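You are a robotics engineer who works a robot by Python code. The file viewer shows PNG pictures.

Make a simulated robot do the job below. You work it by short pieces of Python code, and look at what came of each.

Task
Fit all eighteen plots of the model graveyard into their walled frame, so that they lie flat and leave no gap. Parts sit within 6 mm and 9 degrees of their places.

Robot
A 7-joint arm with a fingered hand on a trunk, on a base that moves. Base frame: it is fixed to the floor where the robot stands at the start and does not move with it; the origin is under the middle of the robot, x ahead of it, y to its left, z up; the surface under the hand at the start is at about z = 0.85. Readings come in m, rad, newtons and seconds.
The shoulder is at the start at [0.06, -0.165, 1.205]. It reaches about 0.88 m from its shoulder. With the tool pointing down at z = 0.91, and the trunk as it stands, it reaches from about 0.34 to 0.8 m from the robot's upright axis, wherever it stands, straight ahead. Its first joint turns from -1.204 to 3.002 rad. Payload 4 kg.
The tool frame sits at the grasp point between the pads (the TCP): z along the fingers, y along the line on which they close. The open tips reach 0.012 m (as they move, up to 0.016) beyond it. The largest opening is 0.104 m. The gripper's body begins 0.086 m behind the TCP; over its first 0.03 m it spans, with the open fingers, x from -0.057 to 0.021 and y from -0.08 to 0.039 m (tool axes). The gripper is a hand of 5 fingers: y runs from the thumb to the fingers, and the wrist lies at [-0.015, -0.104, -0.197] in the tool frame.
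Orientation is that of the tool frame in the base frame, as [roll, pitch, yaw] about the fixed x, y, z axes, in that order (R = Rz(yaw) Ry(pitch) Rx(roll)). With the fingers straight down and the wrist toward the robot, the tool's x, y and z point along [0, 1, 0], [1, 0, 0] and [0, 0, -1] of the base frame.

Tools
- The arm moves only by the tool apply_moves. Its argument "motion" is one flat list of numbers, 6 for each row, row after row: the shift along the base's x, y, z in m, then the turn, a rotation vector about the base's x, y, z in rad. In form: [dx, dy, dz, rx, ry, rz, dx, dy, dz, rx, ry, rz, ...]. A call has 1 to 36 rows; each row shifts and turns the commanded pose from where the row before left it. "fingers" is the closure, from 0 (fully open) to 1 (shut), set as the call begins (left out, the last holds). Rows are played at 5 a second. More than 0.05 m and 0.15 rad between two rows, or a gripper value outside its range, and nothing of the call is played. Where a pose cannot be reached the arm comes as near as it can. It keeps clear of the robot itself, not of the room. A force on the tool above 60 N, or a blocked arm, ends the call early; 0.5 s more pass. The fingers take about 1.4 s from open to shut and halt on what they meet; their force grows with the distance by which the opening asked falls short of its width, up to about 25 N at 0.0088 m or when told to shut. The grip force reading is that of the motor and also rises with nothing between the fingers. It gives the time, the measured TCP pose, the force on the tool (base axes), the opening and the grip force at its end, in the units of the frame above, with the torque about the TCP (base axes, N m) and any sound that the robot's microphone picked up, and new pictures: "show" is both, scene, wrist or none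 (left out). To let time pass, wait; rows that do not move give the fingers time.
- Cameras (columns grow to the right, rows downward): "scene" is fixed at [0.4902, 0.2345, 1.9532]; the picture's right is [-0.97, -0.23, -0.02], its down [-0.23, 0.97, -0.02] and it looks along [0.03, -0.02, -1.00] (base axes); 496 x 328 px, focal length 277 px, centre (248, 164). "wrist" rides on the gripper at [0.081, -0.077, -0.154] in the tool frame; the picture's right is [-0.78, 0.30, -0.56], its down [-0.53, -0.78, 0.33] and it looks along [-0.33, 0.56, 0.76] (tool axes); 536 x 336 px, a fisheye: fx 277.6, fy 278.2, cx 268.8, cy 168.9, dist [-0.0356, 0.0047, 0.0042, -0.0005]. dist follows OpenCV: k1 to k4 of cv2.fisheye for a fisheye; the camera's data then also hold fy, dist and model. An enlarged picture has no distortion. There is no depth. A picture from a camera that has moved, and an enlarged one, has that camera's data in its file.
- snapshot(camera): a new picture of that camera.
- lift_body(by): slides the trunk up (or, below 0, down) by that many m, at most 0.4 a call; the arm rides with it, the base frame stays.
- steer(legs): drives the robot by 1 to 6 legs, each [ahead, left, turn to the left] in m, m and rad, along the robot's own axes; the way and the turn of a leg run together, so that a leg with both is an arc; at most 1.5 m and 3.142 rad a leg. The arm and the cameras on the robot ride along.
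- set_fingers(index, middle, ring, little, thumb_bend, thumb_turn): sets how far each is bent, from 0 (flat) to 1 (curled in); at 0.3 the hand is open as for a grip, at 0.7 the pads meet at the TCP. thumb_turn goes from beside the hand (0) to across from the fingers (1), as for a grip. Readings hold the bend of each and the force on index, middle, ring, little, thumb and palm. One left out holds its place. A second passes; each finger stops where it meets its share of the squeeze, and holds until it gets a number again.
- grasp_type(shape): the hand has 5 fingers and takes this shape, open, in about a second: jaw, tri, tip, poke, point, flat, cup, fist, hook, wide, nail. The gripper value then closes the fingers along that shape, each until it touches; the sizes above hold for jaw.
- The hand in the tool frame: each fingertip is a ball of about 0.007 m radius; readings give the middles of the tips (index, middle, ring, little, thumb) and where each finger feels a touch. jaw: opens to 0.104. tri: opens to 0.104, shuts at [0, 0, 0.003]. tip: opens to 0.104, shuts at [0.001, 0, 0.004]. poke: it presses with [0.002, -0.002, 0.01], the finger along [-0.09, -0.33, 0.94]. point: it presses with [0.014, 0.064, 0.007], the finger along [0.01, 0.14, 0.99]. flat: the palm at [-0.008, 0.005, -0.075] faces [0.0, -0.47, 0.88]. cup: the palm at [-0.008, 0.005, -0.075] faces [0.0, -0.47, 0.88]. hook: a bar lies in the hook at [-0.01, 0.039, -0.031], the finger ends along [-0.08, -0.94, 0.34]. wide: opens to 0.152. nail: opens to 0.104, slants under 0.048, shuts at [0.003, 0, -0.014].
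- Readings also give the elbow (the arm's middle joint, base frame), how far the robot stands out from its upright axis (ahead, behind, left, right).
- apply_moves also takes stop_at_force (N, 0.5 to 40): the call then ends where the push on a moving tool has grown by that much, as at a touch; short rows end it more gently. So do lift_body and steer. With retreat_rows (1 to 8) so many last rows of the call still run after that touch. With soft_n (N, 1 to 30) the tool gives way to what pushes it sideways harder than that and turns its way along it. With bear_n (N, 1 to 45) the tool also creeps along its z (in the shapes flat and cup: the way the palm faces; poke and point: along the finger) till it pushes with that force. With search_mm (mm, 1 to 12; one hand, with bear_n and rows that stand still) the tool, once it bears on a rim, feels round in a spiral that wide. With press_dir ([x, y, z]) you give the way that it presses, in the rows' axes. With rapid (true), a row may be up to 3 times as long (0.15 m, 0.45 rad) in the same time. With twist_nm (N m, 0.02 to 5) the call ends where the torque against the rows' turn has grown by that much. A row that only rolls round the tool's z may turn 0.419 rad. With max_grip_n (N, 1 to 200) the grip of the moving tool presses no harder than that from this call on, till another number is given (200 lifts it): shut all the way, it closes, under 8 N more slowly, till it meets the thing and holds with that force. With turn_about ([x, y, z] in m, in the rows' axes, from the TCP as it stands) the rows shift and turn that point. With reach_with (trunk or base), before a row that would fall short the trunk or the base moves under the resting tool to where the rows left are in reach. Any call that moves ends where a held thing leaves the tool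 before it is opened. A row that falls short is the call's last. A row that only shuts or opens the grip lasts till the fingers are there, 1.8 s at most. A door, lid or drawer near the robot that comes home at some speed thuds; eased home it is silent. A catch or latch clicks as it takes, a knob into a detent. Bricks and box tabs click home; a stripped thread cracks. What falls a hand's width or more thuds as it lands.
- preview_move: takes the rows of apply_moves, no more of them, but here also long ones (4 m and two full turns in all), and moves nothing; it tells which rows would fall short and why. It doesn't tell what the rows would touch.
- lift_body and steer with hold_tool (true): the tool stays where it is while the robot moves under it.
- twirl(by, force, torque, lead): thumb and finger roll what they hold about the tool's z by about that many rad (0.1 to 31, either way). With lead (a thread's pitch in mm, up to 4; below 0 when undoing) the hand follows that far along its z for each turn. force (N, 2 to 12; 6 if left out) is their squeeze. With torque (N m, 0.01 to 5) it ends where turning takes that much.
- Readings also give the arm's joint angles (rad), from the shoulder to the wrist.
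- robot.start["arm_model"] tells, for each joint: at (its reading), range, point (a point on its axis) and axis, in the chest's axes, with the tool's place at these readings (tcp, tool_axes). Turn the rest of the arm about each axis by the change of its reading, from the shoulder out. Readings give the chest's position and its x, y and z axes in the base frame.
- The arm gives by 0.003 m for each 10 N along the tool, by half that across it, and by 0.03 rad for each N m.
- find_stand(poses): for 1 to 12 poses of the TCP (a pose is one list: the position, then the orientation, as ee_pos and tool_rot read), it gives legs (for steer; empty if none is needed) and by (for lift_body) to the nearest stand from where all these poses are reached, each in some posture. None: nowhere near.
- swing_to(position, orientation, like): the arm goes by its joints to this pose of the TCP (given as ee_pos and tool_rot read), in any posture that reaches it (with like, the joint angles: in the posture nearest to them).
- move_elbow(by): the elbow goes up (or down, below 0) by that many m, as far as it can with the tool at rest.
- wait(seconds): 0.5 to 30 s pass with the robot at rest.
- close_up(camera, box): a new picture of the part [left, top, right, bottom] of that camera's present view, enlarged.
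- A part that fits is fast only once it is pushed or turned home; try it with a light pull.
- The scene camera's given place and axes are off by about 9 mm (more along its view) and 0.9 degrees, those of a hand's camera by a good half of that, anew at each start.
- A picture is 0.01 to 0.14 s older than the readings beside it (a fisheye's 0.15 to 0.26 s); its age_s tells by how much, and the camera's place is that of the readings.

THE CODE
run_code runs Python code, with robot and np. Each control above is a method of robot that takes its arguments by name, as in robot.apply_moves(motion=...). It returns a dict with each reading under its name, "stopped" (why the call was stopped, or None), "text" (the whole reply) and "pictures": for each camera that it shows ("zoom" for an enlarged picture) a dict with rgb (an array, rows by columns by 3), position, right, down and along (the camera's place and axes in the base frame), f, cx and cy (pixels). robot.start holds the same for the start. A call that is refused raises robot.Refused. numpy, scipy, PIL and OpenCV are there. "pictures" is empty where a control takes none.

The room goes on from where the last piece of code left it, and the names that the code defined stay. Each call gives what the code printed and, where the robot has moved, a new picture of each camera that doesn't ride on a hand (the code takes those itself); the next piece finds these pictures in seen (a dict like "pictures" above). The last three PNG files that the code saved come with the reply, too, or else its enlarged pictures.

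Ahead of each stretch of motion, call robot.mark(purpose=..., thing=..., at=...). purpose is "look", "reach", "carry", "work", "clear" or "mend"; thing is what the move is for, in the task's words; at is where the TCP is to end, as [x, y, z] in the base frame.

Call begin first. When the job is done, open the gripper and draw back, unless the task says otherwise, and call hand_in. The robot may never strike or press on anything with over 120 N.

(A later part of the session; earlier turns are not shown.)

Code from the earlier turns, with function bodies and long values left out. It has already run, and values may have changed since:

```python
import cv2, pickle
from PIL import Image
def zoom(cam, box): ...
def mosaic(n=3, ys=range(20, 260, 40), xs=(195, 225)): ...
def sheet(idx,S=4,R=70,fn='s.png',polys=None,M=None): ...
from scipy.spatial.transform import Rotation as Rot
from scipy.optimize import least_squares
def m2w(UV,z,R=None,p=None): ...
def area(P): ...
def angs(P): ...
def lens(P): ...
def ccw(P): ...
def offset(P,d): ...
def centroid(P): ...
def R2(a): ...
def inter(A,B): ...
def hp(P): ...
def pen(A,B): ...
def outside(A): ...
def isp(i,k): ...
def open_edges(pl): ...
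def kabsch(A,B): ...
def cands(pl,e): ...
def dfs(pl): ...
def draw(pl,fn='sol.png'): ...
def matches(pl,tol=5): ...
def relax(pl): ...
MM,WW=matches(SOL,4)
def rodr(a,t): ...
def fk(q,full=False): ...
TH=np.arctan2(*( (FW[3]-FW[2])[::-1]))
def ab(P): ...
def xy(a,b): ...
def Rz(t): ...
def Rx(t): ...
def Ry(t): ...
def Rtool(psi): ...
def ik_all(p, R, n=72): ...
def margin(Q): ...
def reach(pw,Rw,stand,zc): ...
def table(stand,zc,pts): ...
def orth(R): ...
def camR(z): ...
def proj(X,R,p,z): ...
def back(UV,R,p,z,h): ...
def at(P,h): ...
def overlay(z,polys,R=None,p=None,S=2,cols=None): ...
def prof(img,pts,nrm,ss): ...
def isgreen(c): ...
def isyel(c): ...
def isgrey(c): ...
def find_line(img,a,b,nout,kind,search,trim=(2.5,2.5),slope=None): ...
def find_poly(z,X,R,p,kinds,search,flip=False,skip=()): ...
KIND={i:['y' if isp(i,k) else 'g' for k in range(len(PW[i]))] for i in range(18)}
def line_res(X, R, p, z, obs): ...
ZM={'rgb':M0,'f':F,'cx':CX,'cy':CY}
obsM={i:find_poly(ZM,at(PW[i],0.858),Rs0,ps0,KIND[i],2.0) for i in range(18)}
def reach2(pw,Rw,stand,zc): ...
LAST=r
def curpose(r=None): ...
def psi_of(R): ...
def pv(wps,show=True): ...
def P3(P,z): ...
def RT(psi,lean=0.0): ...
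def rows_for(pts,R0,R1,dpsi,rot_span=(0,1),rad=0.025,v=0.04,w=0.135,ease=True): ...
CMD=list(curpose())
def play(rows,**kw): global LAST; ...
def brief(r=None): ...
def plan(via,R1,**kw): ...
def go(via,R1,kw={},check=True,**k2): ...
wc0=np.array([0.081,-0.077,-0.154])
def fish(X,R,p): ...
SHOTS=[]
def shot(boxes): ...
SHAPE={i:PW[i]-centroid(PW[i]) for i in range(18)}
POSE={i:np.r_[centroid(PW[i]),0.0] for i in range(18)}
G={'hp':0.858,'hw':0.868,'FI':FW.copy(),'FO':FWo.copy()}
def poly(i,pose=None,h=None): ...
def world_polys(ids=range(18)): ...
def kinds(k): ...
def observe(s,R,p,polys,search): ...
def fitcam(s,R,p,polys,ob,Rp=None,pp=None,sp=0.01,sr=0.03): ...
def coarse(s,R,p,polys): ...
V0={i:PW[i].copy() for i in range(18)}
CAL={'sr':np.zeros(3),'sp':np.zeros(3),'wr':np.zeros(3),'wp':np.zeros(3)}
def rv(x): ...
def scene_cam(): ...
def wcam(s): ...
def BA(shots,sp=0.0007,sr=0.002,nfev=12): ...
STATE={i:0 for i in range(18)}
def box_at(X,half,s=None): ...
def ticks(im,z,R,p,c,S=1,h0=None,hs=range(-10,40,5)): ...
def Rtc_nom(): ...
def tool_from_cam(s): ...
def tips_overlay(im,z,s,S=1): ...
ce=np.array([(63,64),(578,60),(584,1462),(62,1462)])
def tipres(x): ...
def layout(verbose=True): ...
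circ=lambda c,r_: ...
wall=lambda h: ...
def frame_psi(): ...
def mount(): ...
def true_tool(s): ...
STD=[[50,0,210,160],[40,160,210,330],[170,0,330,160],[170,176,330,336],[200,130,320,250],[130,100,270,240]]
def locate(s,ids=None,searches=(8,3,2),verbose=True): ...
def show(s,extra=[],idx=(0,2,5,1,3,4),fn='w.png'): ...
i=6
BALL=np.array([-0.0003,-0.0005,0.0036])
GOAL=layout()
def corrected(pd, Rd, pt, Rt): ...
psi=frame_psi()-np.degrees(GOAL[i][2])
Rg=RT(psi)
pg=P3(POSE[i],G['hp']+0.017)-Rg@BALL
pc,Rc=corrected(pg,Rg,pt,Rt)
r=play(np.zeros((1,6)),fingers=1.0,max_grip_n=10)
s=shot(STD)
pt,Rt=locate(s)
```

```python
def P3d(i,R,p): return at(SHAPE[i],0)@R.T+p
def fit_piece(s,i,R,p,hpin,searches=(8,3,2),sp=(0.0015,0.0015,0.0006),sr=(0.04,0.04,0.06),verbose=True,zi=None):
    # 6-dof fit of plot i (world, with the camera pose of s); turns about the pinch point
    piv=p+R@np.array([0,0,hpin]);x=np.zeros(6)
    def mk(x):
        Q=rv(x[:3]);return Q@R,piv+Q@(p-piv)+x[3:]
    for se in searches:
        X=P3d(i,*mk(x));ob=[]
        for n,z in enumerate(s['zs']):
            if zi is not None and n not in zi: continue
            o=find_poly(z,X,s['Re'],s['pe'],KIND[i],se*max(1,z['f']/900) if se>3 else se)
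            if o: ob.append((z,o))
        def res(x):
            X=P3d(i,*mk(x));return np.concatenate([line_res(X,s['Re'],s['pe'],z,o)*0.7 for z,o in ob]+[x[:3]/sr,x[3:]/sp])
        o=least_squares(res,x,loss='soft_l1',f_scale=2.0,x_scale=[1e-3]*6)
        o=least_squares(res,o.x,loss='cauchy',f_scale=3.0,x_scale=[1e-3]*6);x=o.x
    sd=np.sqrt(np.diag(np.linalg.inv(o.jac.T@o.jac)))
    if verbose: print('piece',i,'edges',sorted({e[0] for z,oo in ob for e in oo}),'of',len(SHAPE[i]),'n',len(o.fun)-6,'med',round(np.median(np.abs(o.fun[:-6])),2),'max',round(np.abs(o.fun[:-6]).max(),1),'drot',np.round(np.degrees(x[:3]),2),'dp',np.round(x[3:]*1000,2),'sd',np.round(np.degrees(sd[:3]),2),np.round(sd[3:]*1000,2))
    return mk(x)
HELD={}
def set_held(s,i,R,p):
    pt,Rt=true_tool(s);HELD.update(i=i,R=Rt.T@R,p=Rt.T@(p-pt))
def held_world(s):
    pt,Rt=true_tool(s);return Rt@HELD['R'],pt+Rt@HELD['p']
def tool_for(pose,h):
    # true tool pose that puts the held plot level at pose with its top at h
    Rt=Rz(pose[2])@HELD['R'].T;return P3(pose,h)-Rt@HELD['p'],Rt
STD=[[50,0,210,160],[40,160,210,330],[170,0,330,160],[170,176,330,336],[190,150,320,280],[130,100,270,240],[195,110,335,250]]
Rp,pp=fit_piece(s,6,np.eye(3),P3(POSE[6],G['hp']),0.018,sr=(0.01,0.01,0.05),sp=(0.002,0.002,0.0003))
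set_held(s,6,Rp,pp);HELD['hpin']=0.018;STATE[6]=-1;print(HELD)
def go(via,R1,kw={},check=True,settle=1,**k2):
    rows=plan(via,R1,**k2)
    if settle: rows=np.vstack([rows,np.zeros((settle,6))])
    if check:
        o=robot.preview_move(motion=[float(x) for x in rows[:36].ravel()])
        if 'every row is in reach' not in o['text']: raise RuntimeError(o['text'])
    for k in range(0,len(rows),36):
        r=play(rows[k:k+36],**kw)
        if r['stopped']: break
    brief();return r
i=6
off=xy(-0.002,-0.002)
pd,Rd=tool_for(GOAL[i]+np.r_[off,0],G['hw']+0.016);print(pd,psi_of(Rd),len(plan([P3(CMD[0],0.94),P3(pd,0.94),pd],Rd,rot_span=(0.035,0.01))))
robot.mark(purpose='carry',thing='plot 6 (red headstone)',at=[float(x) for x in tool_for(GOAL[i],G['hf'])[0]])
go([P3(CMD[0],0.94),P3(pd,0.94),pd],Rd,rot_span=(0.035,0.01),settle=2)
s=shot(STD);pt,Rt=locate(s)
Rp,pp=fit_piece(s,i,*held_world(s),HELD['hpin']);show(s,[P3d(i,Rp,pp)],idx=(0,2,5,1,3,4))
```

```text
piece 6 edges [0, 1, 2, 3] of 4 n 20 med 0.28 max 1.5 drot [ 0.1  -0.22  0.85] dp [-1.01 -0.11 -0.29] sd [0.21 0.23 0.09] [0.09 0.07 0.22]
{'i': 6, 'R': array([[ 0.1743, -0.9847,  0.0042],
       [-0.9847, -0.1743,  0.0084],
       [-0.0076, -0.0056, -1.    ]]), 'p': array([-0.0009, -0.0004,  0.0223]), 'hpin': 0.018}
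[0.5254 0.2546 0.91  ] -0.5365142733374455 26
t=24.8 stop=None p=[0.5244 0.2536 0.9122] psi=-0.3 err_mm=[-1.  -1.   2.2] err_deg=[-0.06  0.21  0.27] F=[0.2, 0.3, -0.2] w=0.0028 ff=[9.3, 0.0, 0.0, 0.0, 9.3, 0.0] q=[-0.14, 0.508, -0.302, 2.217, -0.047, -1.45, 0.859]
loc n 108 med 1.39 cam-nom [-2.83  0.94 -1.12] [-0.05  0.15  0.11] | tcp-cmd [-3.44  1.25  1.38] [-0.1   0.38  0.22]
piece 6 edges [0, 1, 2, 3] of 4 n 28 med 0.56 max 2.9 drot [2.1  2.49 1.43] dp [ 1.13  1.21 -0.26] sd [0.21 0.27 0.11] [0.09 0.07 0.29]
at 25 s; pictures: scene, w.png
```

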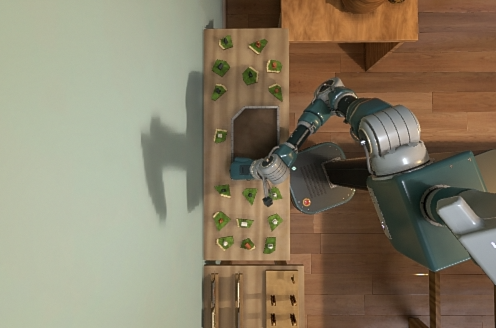

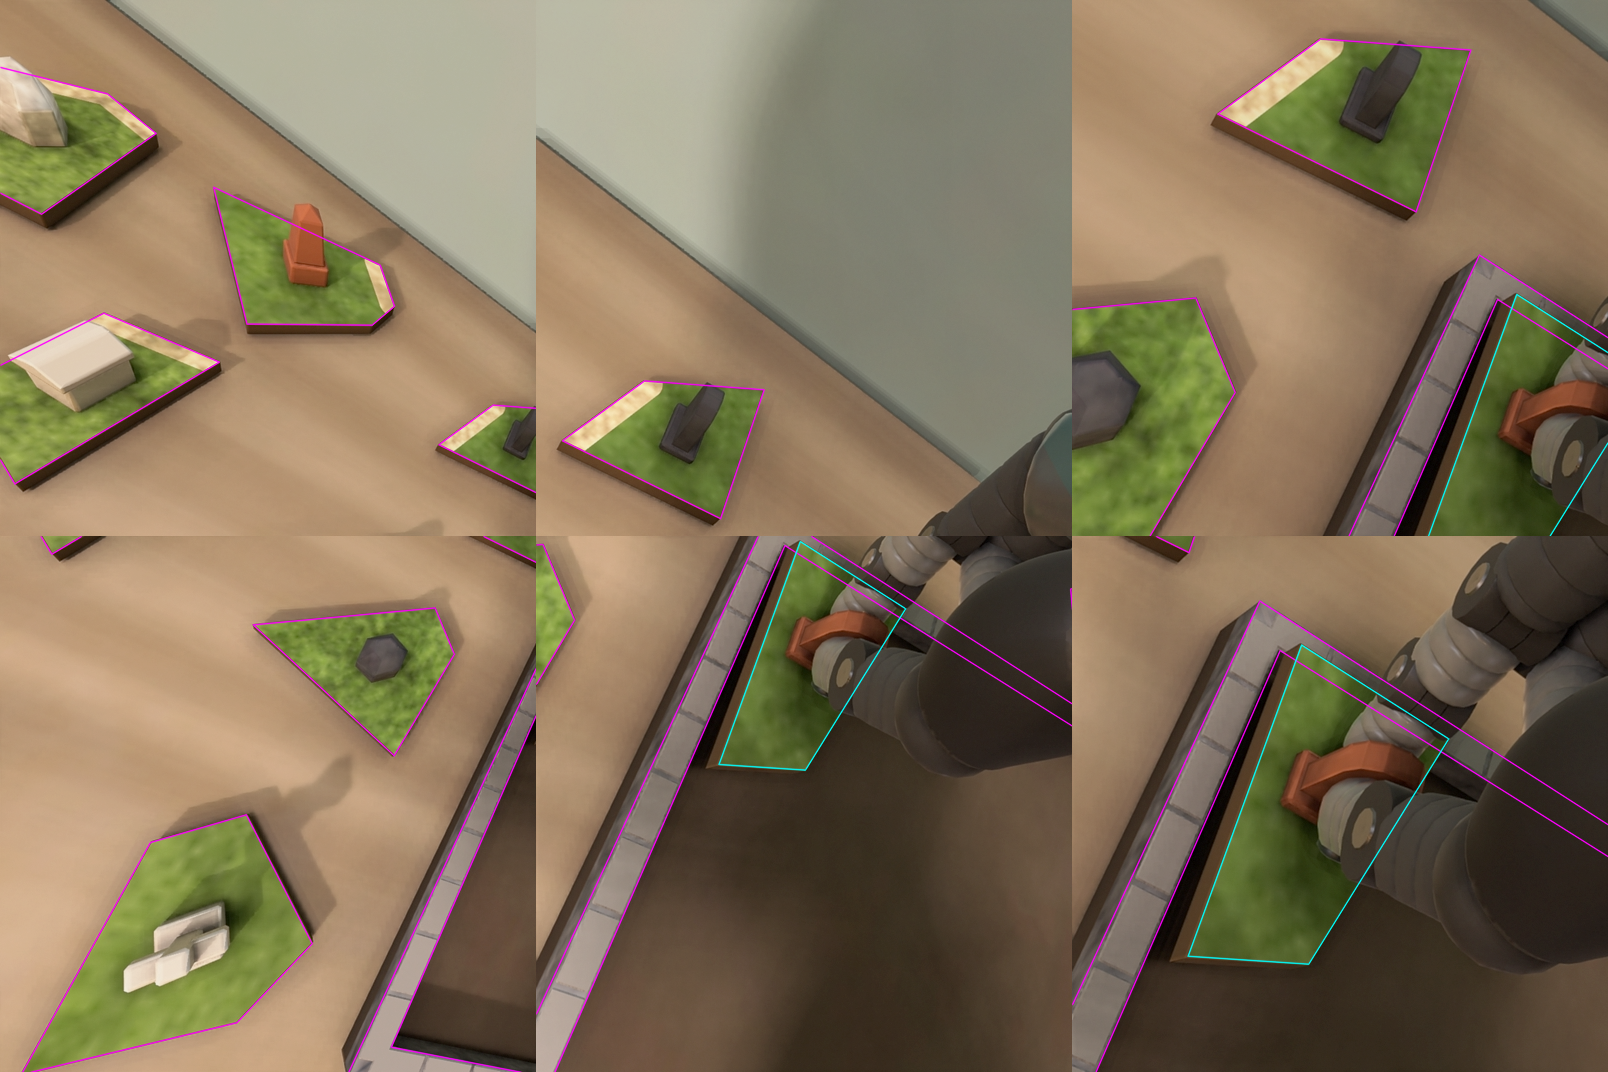

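```python
def use(s): return 'ob' in s and s.get('use',False)
for q in SHOTS[:3]: q['use']=True
s['use']=True
def recal():
    global GOAL
    BA([q for q in SHOTS if use(q)],sp=0.001);GOAL=layout();G['hf']=G['hw']-G.get('dz',0.0025)
recal()
pt,Rt=locate(s)
Rp,pp=fit_piece(s,i,*held_world(s),HELD['hpin']);set_held(s,i,Rp,pp)
def report(i,Rp,pp):
    e=Rot.from_matrix(Rp@Rz(GOAL[i][2]).T).as_rotvec()
    print(f'plot {i} vs goal: a,b mm',np.round(ab(pp[:2]-GOAL[i][:2])*1000,2),'z',round((pp[2]-G['hf'])*1000,2),'rot deg',np.round(np.degrees(e),2))
report(i,Rp,pp)
pd,Rd=tool_for(GOAL[i]+np.r_[xy(-0.0015,-0.0015),0],G['hf']+0.003)
pc,Rc=corrected(pd,Rd,pt,Rt);print(pc-CMD[0])
go([pc+[0,0,0.012],pc],Rc,v=0.008,rad=0.003,rot_span=(0,0.010),settle=2,kw=dict(stop_at_force=4))
s=shot(STD);pt,Rt=locate(s)
Rp,pp=fit_piece(s,i,*held_world(s),HELD['hpin']);set_held(s,i,Rp,pp);report(i,Rp,pp);show(s,[P3d(i,Rp,pp)],idx=(5,3,4))
```

```text
it 7 med 0.406085391742424 rms 0.7618106233234799
x  [  0.4189  14.6615  -0.4099   5.6768  -2.1003 -11.7001  -2.0157   8.9867   3.1563   0.2009   2.9643  -8.246  857.9532 872.7983]
sd [1.0141 1.2386 2.7635 1.5915 1.346  3.0038 1.841  1.3861 2.2655 0.4276 0.563  1.1929 1.1272 1.119 ]
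[[ 0.27  1.4  -1.69  0.37  0.54  0.36]
 [ 1.14 -0.68 -0.2   0.57 -0.45  0.07]
 [-0.92  1.42 -0.17 -0.43 -0.07  0.3 ]
 [-0.82  0.56  1.14 -0.7   0.04 -0.68]]
gaps mm [1.0573 1.0569] rms 0.07886389140899681 max 0.25604074907874186
loc n 108 med 0.44 cam-nom [-0.71  0.04 -0.69] [-0.05  0.03  0.06] | tcp-cmd [-1.04  0.29  2.01] [-0.1   0.26  0.18]
piece 6 edges [0, 1, 2, 3] of 4 n 28 med 0.63 max 1.7 drot [1.83 2.13 1.59] dp [ 0.86  1.29 -0.02] sd [0.21 0.28 0.11] [0.08 0.07 0.28]
plot 6 vs goal: a,b mm [-4.4   1.42] z 19.38 rot deg [1.73 2.39 1.75]
[ 0.0025 -0.0015 -0.0164]
t=26.2 stop=None p=[0.5271 0.2551 0.8955] psi=-2.0 err_mm=[-0.8  2.   1.9] err_deg=[-0.14  0.06  0.27] F=[-0.1, -0.2, -0.7] w=0.0028 ff=[9.3, 0.0, 0.1, 0.0, 9.3, 0.1] q=[-0.147, 0.482, -0.34, 2.168, -0.155, -1.422, 0.888]
loc n 98 med 0.59 cam-nom [ 1.   -0.67 -1.12] [0.01 0.05 0.03] | tcp-cmd [0.32 2.36 2.45] [-0.08  0.12  0.23]
piece 6 edges [0, 1, 2, 3] of 4 n 28 med 0.5 max 2.4 drot [-1.28 -0.4   0.52] dp [-0.07 -0.07  0.18] sd [0.18 0.26 0.1 ] [0.08 0.08 0.24]
plot 6 vs goal: a,b mm [ 0.31 -0.27] z 3.63 rot deg [-1.26 -0.55  0.58]
at 26 s; pictures: scene, w.png
```

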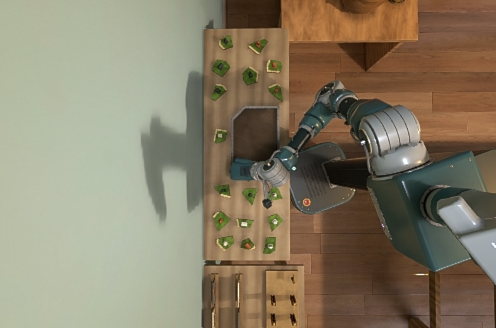

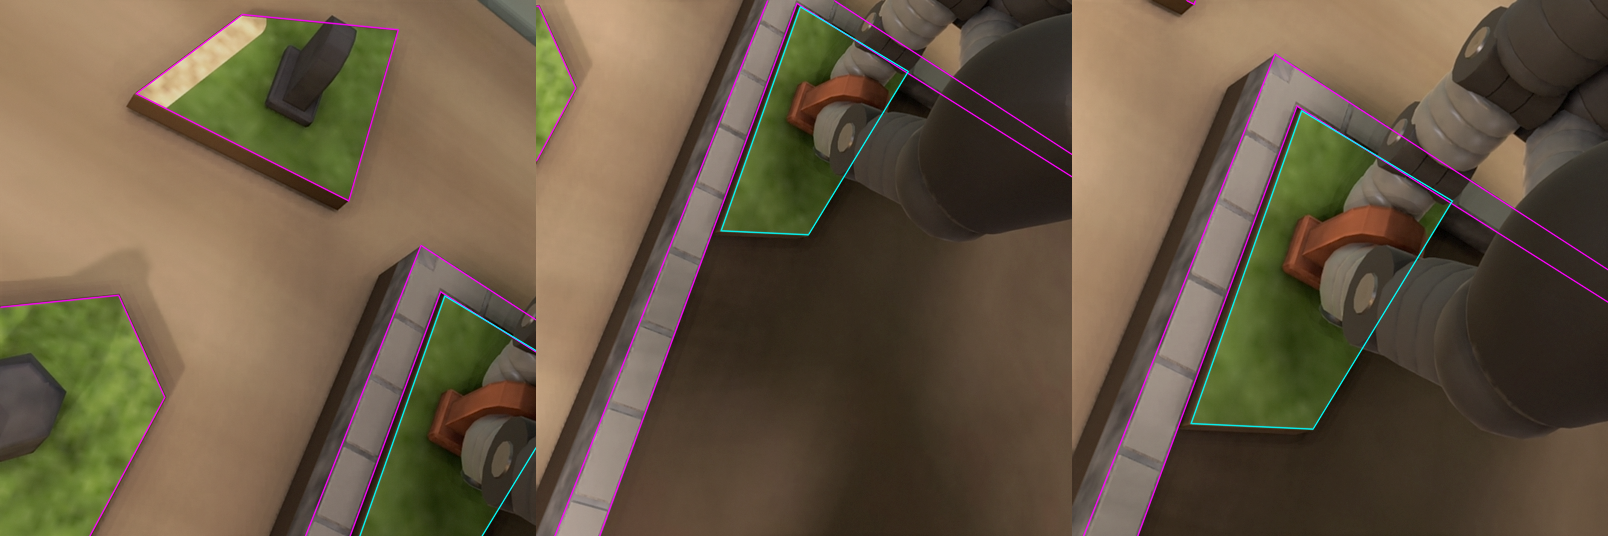

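```python
def pinch_target(i,Rp,pp,pt,Rt,pose,h):
    # shift and yaw only: bring the plot's pinch point over pose, top at h
    piv=pp+Rp@np.array([0,0,HELD['hpin']]);e=Rot.from_matrix(Rz(pose[2])@Rp.T).as_rotvec()[2]
    Q=Rz(e);pd=P3(pose,h+HELD['hpin'])+Q@(pt-piv);return pd,Q@Rt
pd,Rd=pinch_target(i,Rp,pp,pt,Rt,GOAL[i],G['hf']-0.001)
pc,Rc=corrected(pd,Rd,pt,Rt);print(pc-CMD[0])
go([pc],Rc,v=0.003,settle=2,kw=dict(stop_at_force=4));print(LAST.get('mean force'))
s=shot(STD);pt,Rt=locate(s)
Rp,pp=fit_piece(s,i,*held_world(s),HELD['hpin'],sp=(0.0015,0.0015,0.001));set_held(s,i,Rp,pp);report(i,Rp,pp);show(s,[P3d(i,Rp,pp)],idx=(5,3,4))
```

```text
[-0.0002 -0.0002 -0.0046]
t=27.4 stop=None p=[0.5275 0.2546 0.8906] psi=-2.4 err_mm=[-0.2  1.7  1.6] err_deg=[0.08 0.1  0.45] F=[0.8, 0.0, 0.1] w=0.0028 ff=[9.3, 0.0, 0.0, 0.1, 9.3, 0.1] q=[-0.152, 0.476, -0.34, 2.157, -0.164, -1.412, 0.897]
[0.18, -0.53, -0.12]
loc n 100 med 0.65 cam-nom [ 0.01 -0.08  0.04] [-0.01 -0.07  0.01] | tcp-cmd [0.62 2.07 2.59] [-0.03  0.18  0.34]
piece 6 edges [0, 1, 2, 3] of 4 n 28 med 0.62 max 3.3 drot [0.96 0.83 0.42] dp [-0.32  0.2   0.77] sd [0.18 0.28 0.12] [0.08 0.09 0.27]
plot 6 vs goal: a,b mm [-0.16 -0.12] z -0.1 rot deg [-0.24  0.34  0.54]
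at 27 s; pictures: scene, w.png
```

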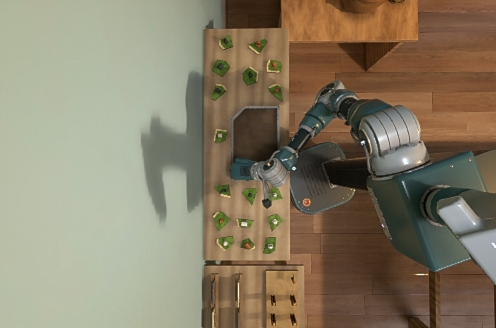

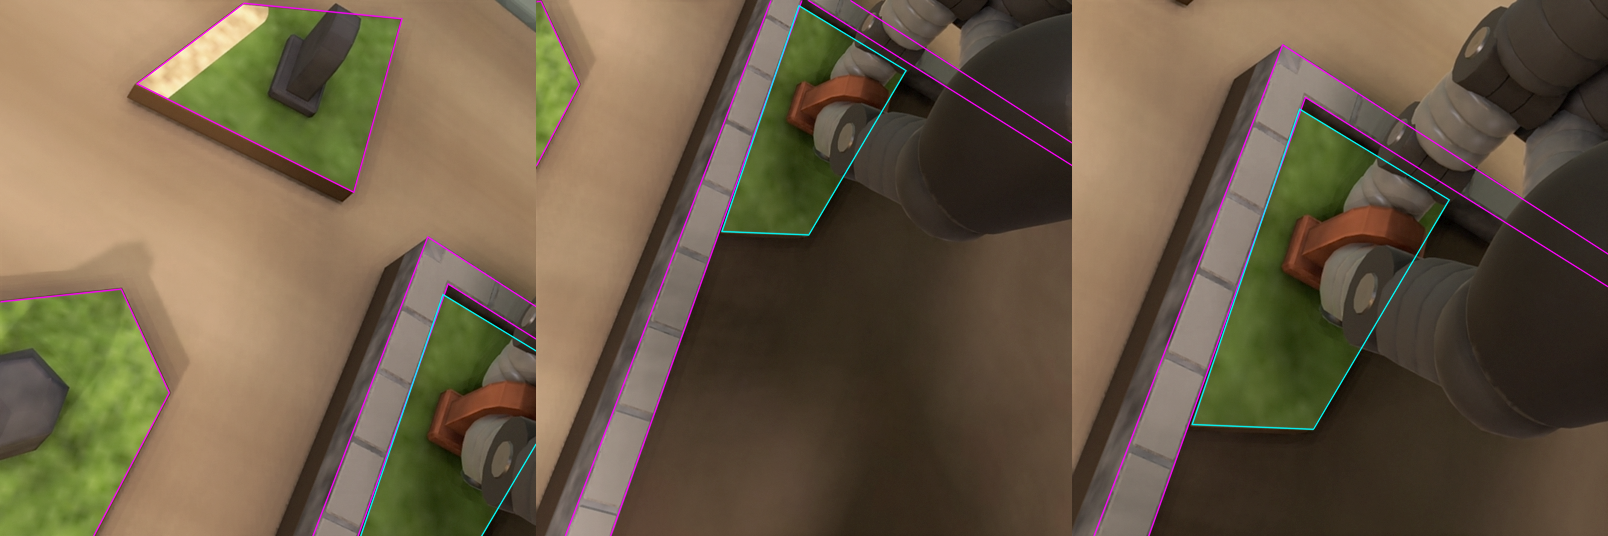

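```python
from functools import lru_cache
NB={i:[] for i in range(18)}
for a,k,b,l in MM: NB[a].append((b,k));NB[b].append((a,l))
for a,k,w in WW: NB[a].append((-1,k))
NRM={i:hp(poly(i,GOAL[i])[:,:2])[0] for i in range(18)}
DIRS=np.c_[np.cos(np.radians(np.arange(0,360,3))),np.sin(np.radians(np.arange(0,360,3)))]
@lru_cache(None)
def openness(i,mask):
    ks=[k for j,k in NB[i] if j<0 or mask>>j&1]
    if not ks: return 1.0,0
    v=(-DIRS@NRM[i][ks].T).min(1);return float(v.max()),int(v.argmax())
NM={i:sum(1<<j for j,k in NB[i] if j>=0) for i in range(18)}
def cost(i,mask):
    o=openness(i,mask&NM[i])[0]
    return (1.0 if o<0.02 else 0)+max(0,0.45-max(o,0))**2*4
def best_order(done):
    m0=sum(1<<j for j in done);layer={m0:(0,[])}
    for step in range(18-len(done)):
        nx={}
        for m,(c,o) in layer.items():
            for i in range(18):
                if m>>i&1: continue
                c2=c+cost(i,m)+0.02*(-ab(GOAL[i][:2])[1]*10)*(18-step)/18*0.3;m2=m|1<<i
                if m2 not in nx or c2<nx[m2][0]: nx[m2]=(c2,o+[i])
        layer=dict(sorted(nx.items(),key=lambda x:x[1][0])[:6000])
    return list(layer.values())[0]
def tell(order):
    m=0;out=[]
    for i in order: out.append((i,round(openness(i,m&NM[i])[0],2)));m|=1<<i
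    print(out)
c,o=best_order([6]);print(c);tell([6]+o)
tell([6,9,3,17,15,16,2,1,8,12,10,4,11,5,0,7,14,13])
tell([6,9,3,17,15,16,2,1,8,12,10,4,5,7,11,0,13,14])
```

```text
7.9800086056741115
[(6, 0.69), (9, 0.69), (17, 0.79), (15, 0.86), (2, 0.74), (1, 0.7), (10, 0.46), (7, 0.72), (13, 0.58), (8, 0.2), (12, 0.38), (3, -0.41), (16, -0.72), (5, 0.22), (14, 0.2), (11, 0.37), (4, -0.49), (0, -0.74)]
[(6, 0.69), (9, 0.69), (3, 0.34), (17, 0.07), (15, 0.32), (16, 0.37), (2, 0.17), (1, 0.29), (8, 0.2), (12, 0.38), (10, 0.46), (4, 0.2), (11, 0.25), (5, 0.2), (0, 0.25), (7, -0.51), (14, -0.53), (13, -0.55)]
[(6, 0.69), (9, 0.69), (3, 0.34), (17, 0.07), (15, 0.32), (16, 0.37), (2, 0.17), (1, 0.29), (8, 0.2), (12, 0.38), (10, 0.46), (4, 0.2), (5, 0.2), (7, -0.03), (11, 0.25), (0, -0.14), (13, -0.04), (14, -0.53)]
at 27 s; pictures: none, as the robot has not moved
```

```python
ORDER=[6,9,3,17,15,16,2,1,8,12,10,4,11,5,7,14,0,13]
HP=[((-0.015,-0.104,-0.197),0.058),((0.081,-0.077,-0.154),0.025),((-0.048,0.012,-0.07),0.012),((-0.048,0.018,-0.035),0.010),((-0.048,-0.04,-0.11),0.012),((-0.03,0.028,-0.07),0.012),((-0.03,0.03,-0.035),0.010),((0.012,0.03,-0.075),0.012),((0.005,0.04,-0.035),0.010),((-0.012,0.031,-0.035),0.01),((0,-0.04,-0.04),0.016),((-0.015,-0.06,-0.14),0.036)]
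def wall_a(b):
    Rs,ps=scene_cam();T=ab(m2w(ce,G['hp']-0.008,Rs,ps));return np.interp(b,[T[0,1],T[3,1]],[T[0,0],T[3,0]])+0.002
def wall_clear(p,R):
    return min(wall_a(ab(p)[1])-(ab(p+R@np.array(c))[0]+r_) for c,r_ in HP)
def path_clear(rows):
    p,R=CMD[0].copy(),CMD[1].copy();m=9
    for x in rows: p=p+x[:3];R=rv(x[3:])@R;m=min(m,wall_clear(p,R))
    return m
def go(via,R1,kw={},check=True,settle=1,pre=0,**k2):
    rows=plan(via,R1,**k2)
    rows=np.vstack([np.zeros((pre,6)),rows,np.zeros((settle,6))])
    wc=path_clear(rows)
    if wc<0.008: raise RuntimeError(f'wall {wc}')
    if check:
        o=robot.preview_move(motion=[float(x) for x in rows[:36].ravel()])
        if 'every row is in reach' not in o['text']: raise RuntimeError(o['text'])
    for k in range(0,len(rows),36):
        r=play(rows[k:k+36],**kw)
        if r['stopped']: break
    print(f'[{len(rows)} rows, wall {wc*1000:.0f}]',end=' ');brief();return r
# place psi, lean, ball height over the plot, width of the stone
GR={6:(0,0,.017,.007),9:(0,10,.017,.007),3:(0,0,.020,.0055),17:(90,0,.014,.016)}
def clos(wd): return float(1-wd/0.1035)
BIAS=np.array([0.0005,0.001,0.002]);BALL=np.array([0.0003,-0.001,0.0036])
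def grasp_pose(i):
    pp_,lean,hb,wd=GR[i];psi=frame_psi()+pp_-np.degrees(GOAL[i][2]-POSE[i][2]);Rg=RT(psi,lean)
    return P3(POSE[i],G['hp']+hb)-Rg@BALL,Rg
ZT=0.945
def placed(i,Rp,pp):
    STATE[i]=1;POSE[i]=np.r_[pp[:2],GOAL[i][2]+Rot.from_matrix(Rp@Rz(GOAL[i][2]).T).as_rotvec()[2]]
def release_and_reach(j,prev=None,margin=0.013):
    pg,Rg=grasp_pose(j);pc=pg-BIAS
    if prev is not None:
        robot.mark(purpose='clear',thing=f'plot {prev}',at=[float(x) for x in CMD[0]])
        play(np.zeros((1,6)),fingers=clos(GR[prev][3]+0.009))
    robot.mark(purpose='reach',thing=f'plot {j}',at=[float(x) for x in pg])
    go([P3(CMD[0],ZT),P3(pc,ZT-0.01),pc],Rg,rot_span=(0.035,0.04),settle=2,kw=dict(fingers=clos(GR[j][3]+margin)),rad=0.018)
    s=shot(STD);pt,Rt=locate(s);e=Rg.T@(pt-pg);print('grasp error in tool axes mm',np.round(e*1000,2),LAST['fingertips'][0],LAST['fingertips'][4])
    return s
placed(6,Rp,pp)
print(wall_clear(*grasp_pose(9)))
s=release_and_reach(9,6);show(s)
```

```text
0.029756258234982846
[19 rows, wall 30] t=32.9 stop=None p=[0.5776 0.3392 0.8775] psi=97.8 err_mm=[-1.   3.   0.9] err_deg=[ 0.17 -0.03  0.06] F=[-0.5, 1.1, 0.4] w=0.0203 ff=[0.0, 0.0, 0.1, 0.1, 0.0, 0.0] q=[0.407, 0.771, -0.679, 1.635, 1.281, -0.991, -1.042]
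loc n 146 med 1.76 cam-nom [-2.45 -1.95 -1.56] [0.1  0.06 0.02] | tcp-cmd [-1.91  1.97  0.67] [0.29 0.08 0.05]
grasp error in tool axes mm [2.11 1.76 0.97] [0.0014, 0.0167, 0.0038] [-0.0007, -0.0179, 0.0035]
at 33 s; pictures: scene, w.png
```

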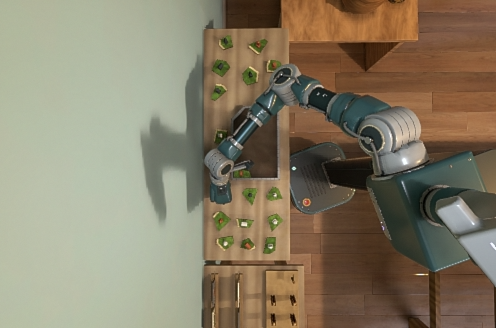

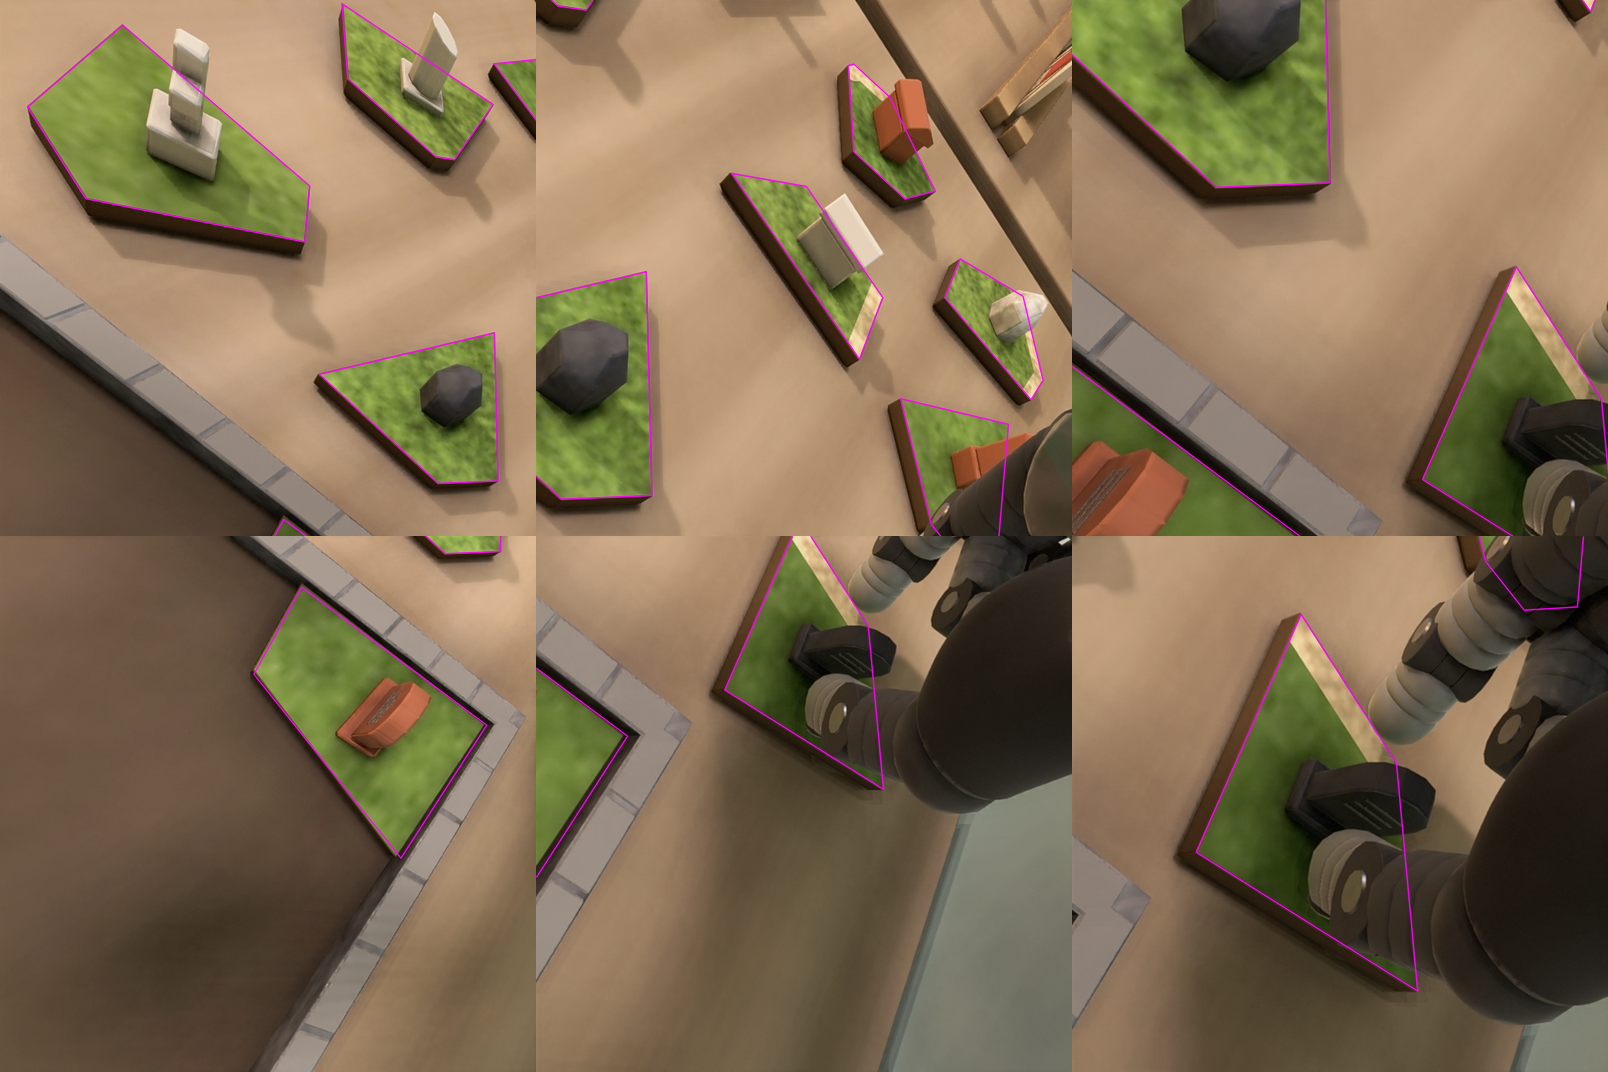

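```python
def fit_planar(i,views,pose,h,searches=(5,2.5),free_h=False,sp=0.002,sr=0.04):
    x=np.r_[pose,h].copy();x0=x.copy()
    for se in searches:
        X=poly(i,x[:3],x[3]);ob=[]
        for z,R,p,wt in views:
            o=find_poly(z,X,R,p,KIND[i],se if wt>0.6 else min(se,3))
            if o: ob.append((z,R,p,wt,o))
        if not ob: return x0,0,9
        def res(x):
            X=poly(i,x[:3],x[3]);return np.concatenate([line_res(X,R,p,z,o)*wt for z,R,p,wt,o in ob]+[(x-x0)/[sp,sp,sr,0.003 if free_h else 1e-6]])
        o=least_squares(res,x,loss='soft_l1',f_scale=2.0,x_scale=[1e-3]*4)
        o=least_squares(res,o.x,loss='cauchy',f_scale=2.5,x_scale=[1e-3]*4);x=o.x
    return x,len({e[0] for *_,oo in ob for e in oo}),np.median(np.abs(o.fun[:-4]))
def scene_views(n=1):
    Rs,ps=scene_cam();return [(zoom('scene',[214,y0,296,y0+54]),Rs,ps,0.55) for y0 in (102,130) for k in range(n)]
def wrist_views(s): return [(z,s['Re'],s['pe'],0.7) for z in s['zs']]
def dev(i,pose=None):
    pose=POSE[i] if pose is None else pose
    d=ab(pose[:2]-GOAL[i][:2])*1000;return f'{i}:({d[0]:.1f},{d[1]:.1f},{np.degrees((pose[2]-GOAL[i][2]+np.pi)%(2*np.pi)-np.pi):.1f})'
s['use']=True;recal();locate(s,[k for k in range(18) if STATE[k]==0]);recal()
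pt,Rt=locate(s,[k for k in range(18) if STATE[k]==0])
sv=scene_views(2)
for v,fh in ((sv,False),(wrist_views(s),False),(sv+wrist_views(s),True)):
    x,ne,md=fit_planar(6,v,POSE[6],G['hf'],free_h=fh);print(dev(6,x),(x[3]-G['hw'])*1000,ne,md)
pg,Rg=grasp_pose(9);print(Rg.T@(pt-pg)*1000)
Image.fromarray(overlay(sv[2][0],[poly(6,x[:3],x[3]),at(G['FI'],G['hw'])],*scene_cam(),S=3)).save('a.png')
```

```text
it 7 med 0.44400182955079776 rms 0.90624417221499
x  [  0.1115  14.7661  -3.092    6.3876  -0.8471  -8.7967  -3.2572   9.8961   5.3135   0.1159   2.2554  -9.2306 858.6128 873.2885]
sd [0.9575 1.2246 2.1567 1.4693 1.1835 2.2625 1.5144 1.1378 1.8049 0.4133 0.4615 0.9712 1.0745 1.0653]
[[-0.21  1.81 -1.75  0.15  0.26  0.96]
 [ 0.97 -0.86 -0.18  0.86 -0.39  0.36]
 [-1.39  1.36 -0.17 -0.52  0.51  0.43]
 [-0.53  1.33  1.23  0.31  0.41 -0.5 ]
 [ 1.43  0.5   0.11 -1.06 -0.84 -1.41]]
gaps mm [1.023  1.1682] rms 0.08014454696595029 max 0.2099170902715591
loc n 140 med 0.52 cam-nom [-1.08 -0.84 -1.42] [0.08 0.03 0.  ] | tcp-cmd [-0.42  3.02  0.83] [0.28 0.05 0.03]
it 7 med 0.45451934493468577 rms 0.9218038743440868
x  [ -0.258   14.6158  -3.2085   6.2554  -0.4678  -8.8775  -3.3179   9.9881   5.4315   0.1041   2.2495  -9.2539 858.6266 873.2306]
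sd [0.9578 1.2278 2.1578 1.4727 1.1831 2.2633 1.5146 1.1374 1.8053 0.4134 0.4617 0.9712 1.075  1.0659]
[[-0.38  1.89 -1.73  0.16  0.3   1.01]
 [ 0.88 -0.79 -0.12  0.88 -0.4   0.39]
 [-1.64  1.38 -0.13 -0.51  0.52  0.43]
 [-0.49  1.08  1.14  0.29  0.36 -0.56]
 [ 1.32  0.37  0.02 -1.07 -0.82 -1.43]]
gaps mm [1.004  1.2548] rms 0.09125819287483174 max 0.2635488021436462
loc n 140 med 0.58 cam-nom [-1.07 -0.83 -1.45] [ 0.08  0.02 -0.  ] | tcp-cmd [-0.4   3.02  0.79] [0.28 0.05 0.03]
6:(-0.9,0.2,-0.4) -2.5000004791235764 4 0.5511211560974927
6:(-1.6,0.3,-0.5) -2.5000241863851747 4 0.6636620247550232
6:(-1.3,0.5,-0.5) -3.2042992978139617 4 0.836447514966512
[1.7248 1.7618 1.6072]
at 33 s; pictures: a.png
```

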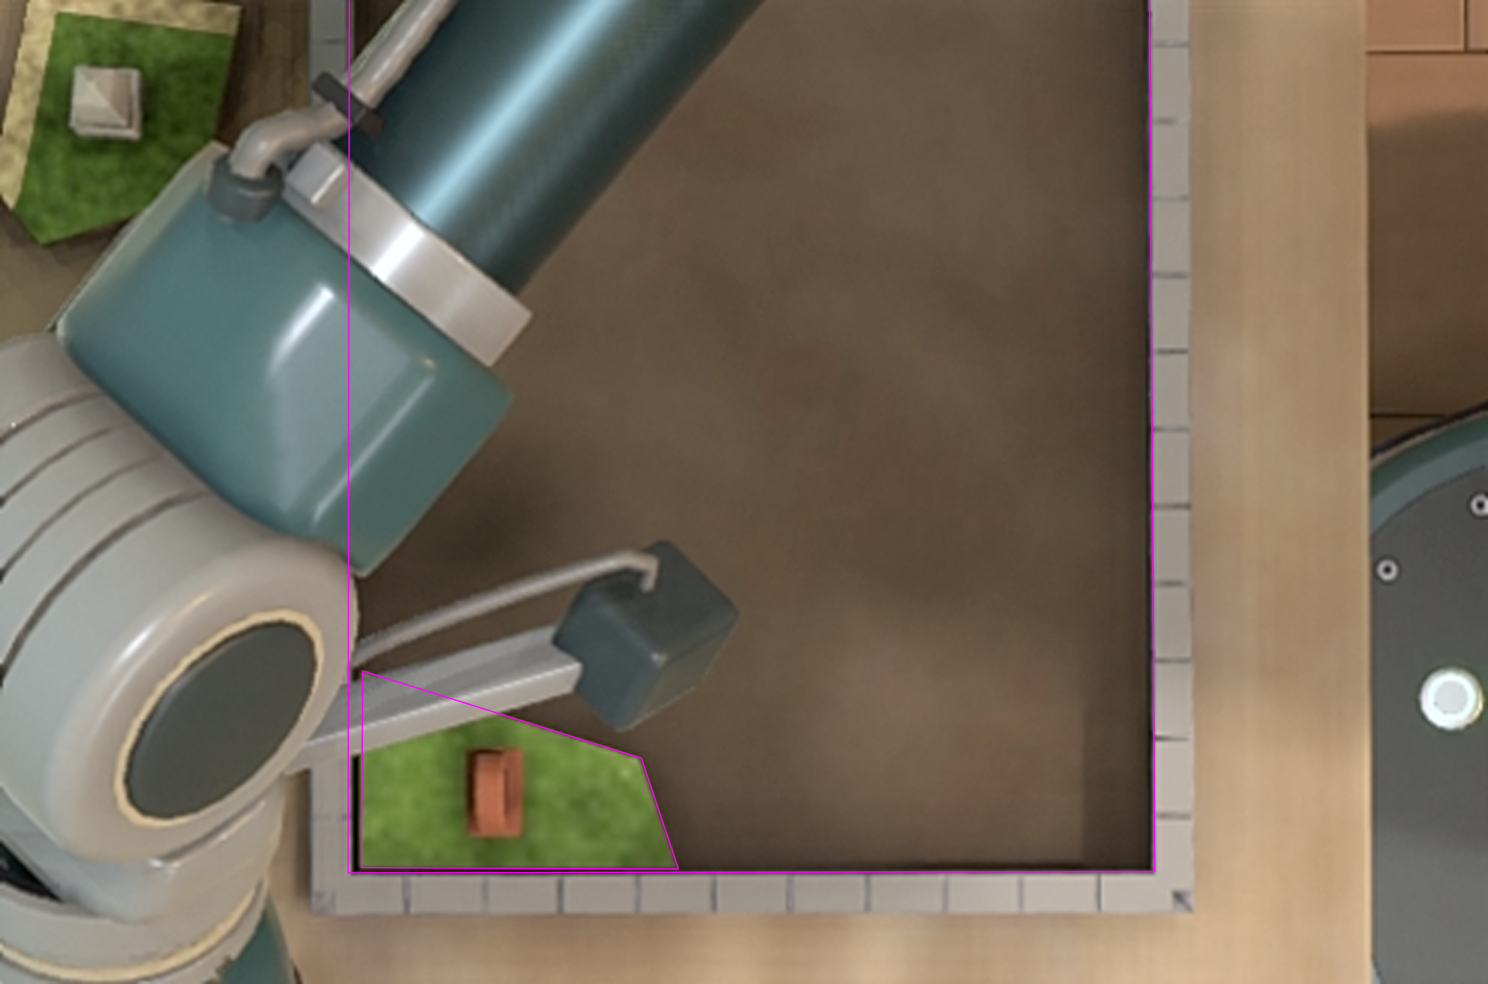

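```python
WPn={i:at(V0[i],G['hp']) for i in range(18)};WPn['FI']=at(G['FI'],G['hw']);WPn['FO']=at(G['FO'],G['hw'])
for m,q in enumerate([q for q in SHOTS if use(q)]):
    out=[]
    for nz,k,o in q['ob']:
        if isinstance(k,str):
            r_=line_res(WPn[k],q['Re'],q['pe'],q['zs'][nz],o).reshape(-1,2)
            out+=[f"{k}{e[0]}/{nz}:{x[0]:.1f},{x[1]:.1f}" for e,x in zip(o,r_)]
    print(m,out)
print('scene',[(k,np.round(line_res(WPn[k],*scene_cam(),ZM,obsM[k]),1)) for k in ('FI','FO')])
ims=[]
for X in (at(G['FI'],G['hw'])[3],at(G['FI'],G['hw'])[3]*0.6+0.4*at(G['FI'],G['hw'])[2]):
    z=zoom('wrist',[int(x) for x in box_at(X,30,s)]);ims.append(overlay(z,[],s['Re'],s['pe'],S=1.5))
    for nm in ('FI','FO'):
        P=at(G[nm],G['hw'])
        for k in (2,3):
            L=P[k]+np.linspace(0,1,60)[:,None]*(P[k+1]-P[k]);L=L[((L-s['pe'])@s['Re'])[:,2]>0.03]
            for x in (proj(L,s['Re'],s['pe'],z)+0.5)*1.5-0.5: 
                if np.abs(x).max()<2000: cv2.circle(ims[-1],tuple(np.round(x).astype(int)),2,(255,0,255),-1)
Image.fromarray(np.hstack(ims)).save('w.png')
```

```text
0 ['FI0/0:-0.5,0.1', 'FI3/0:2.0,-0.3', 'FI4/0:-0.4,-1.0', 'FO0/0:0.2,-0.3', 'FO3/0:-0.2,0.2', 'FO4/0:-0.2,-1.2', 'FI0/1:-1.2,-0.8', 'FI3/1:-0.1,-0.2', 'FI4/1:-0.4,-0.8', 'FO0/1:-1.1,-1.6', 'FO3/1:1.0,1.9', 'FO4/1:-0.7,-1.9', 'FI0/2:-1.0,-0.8', 'FI1/2:-1.9,-2.3', 'FO0/2:0.0,-1.0']
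1 ['FI0/0:1.2,1.1', 'FI1/0:1.0,1.1', 'FI4/0:-0.1,0.4', 'FO0/0:1.8,1.6', 'FO1/0:-0.4,-0.0', 'FO4/0:0.6,0.2', 'FI0/1:0.7,0.6', 'FI1/1:1.1,1.0', 'FI3/1:-0.1,-2.6', 'FI4/1:-0.5,-0.9', 'FO0/1:0.1,0.0', 'FO3/1:-2.1,-1.7', 'FO4/1:-0.9,0.2', 'FI1/2:-0.5,0.5', 'FI2/2:-3.0,-1.2', 'FI3/2:6.0,3.3', 'FO2/2:-7.1,-5.8', 'FO3/2:1.5,2.5', 'FI0/4:0.5,1.4', 'FI4/4:0.7,0.2', 'FO0/4:-0.2,0.4', 'FO4/4:0.5,2.1', 'FI2/5:0.3,-0.3', 'FI3/5:4.4,3.0', 'FO2/5:-8.3,-7.2', 'FO3/5:-4.1,-1.4']
2 ['FI4/3:1.0,1.9', 'FO0/3:-0.9,0.5', 'FO3/3:-2.1,0.1', 'FO4/3:1.2,-0.3']
3 ['FI1/1:-1.1,0.4', 'FI2/1:-0.5,-0.7', 'FO2/1:-0.2,-1.0', 'FI2/3:3.6,0.9', 'FO2/3:-1.1,-1.1', 'FO2/4:-5.5,-3.7', 'FO3/4:-3.4,-0.6', 'FO2/5:-1.8,-1.4', 'FO3/5:-2.7,-1.6', 'FO2/6:-2.8,-2.7', 'FO3/6:-3.1,-0.2']
4 ['FI2/0:-1.2,0.2', 'FO2/0:1.3,3.8', 'FI2/1:-0.3,-0.2', 'FI3/1:-0.0,-1.8', 'FO2/1:3.2,2.9', 'FO3/1:4.6,7.0', 'FI2/3:0.8,-2.0', 'FI3/3:-0.1,-1.3', 'FO2/3:4.1,4.3', 'FO3/3:1.8,3.6', 'FO2/4:1.8,-4.3', 'FO3/4:-0.6,2.1', 'FI2/5:2.6,-0.6', 'FO2/5:5.0,5.4', 'FO2/6:-3.5,3.8']
scene [('FI', array([-1.5, -2. , -0.5,  0.6, -0.9, -0.8,  6.5,  0.9, -0.4, -1.1])), ('FO', array([ 1.3,  1.6,  0.9, -0.3,  0.7, -0.6, -1.5, -0.5, -0.3,  0.2]))]
at 33 s; pictures: w.png
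```

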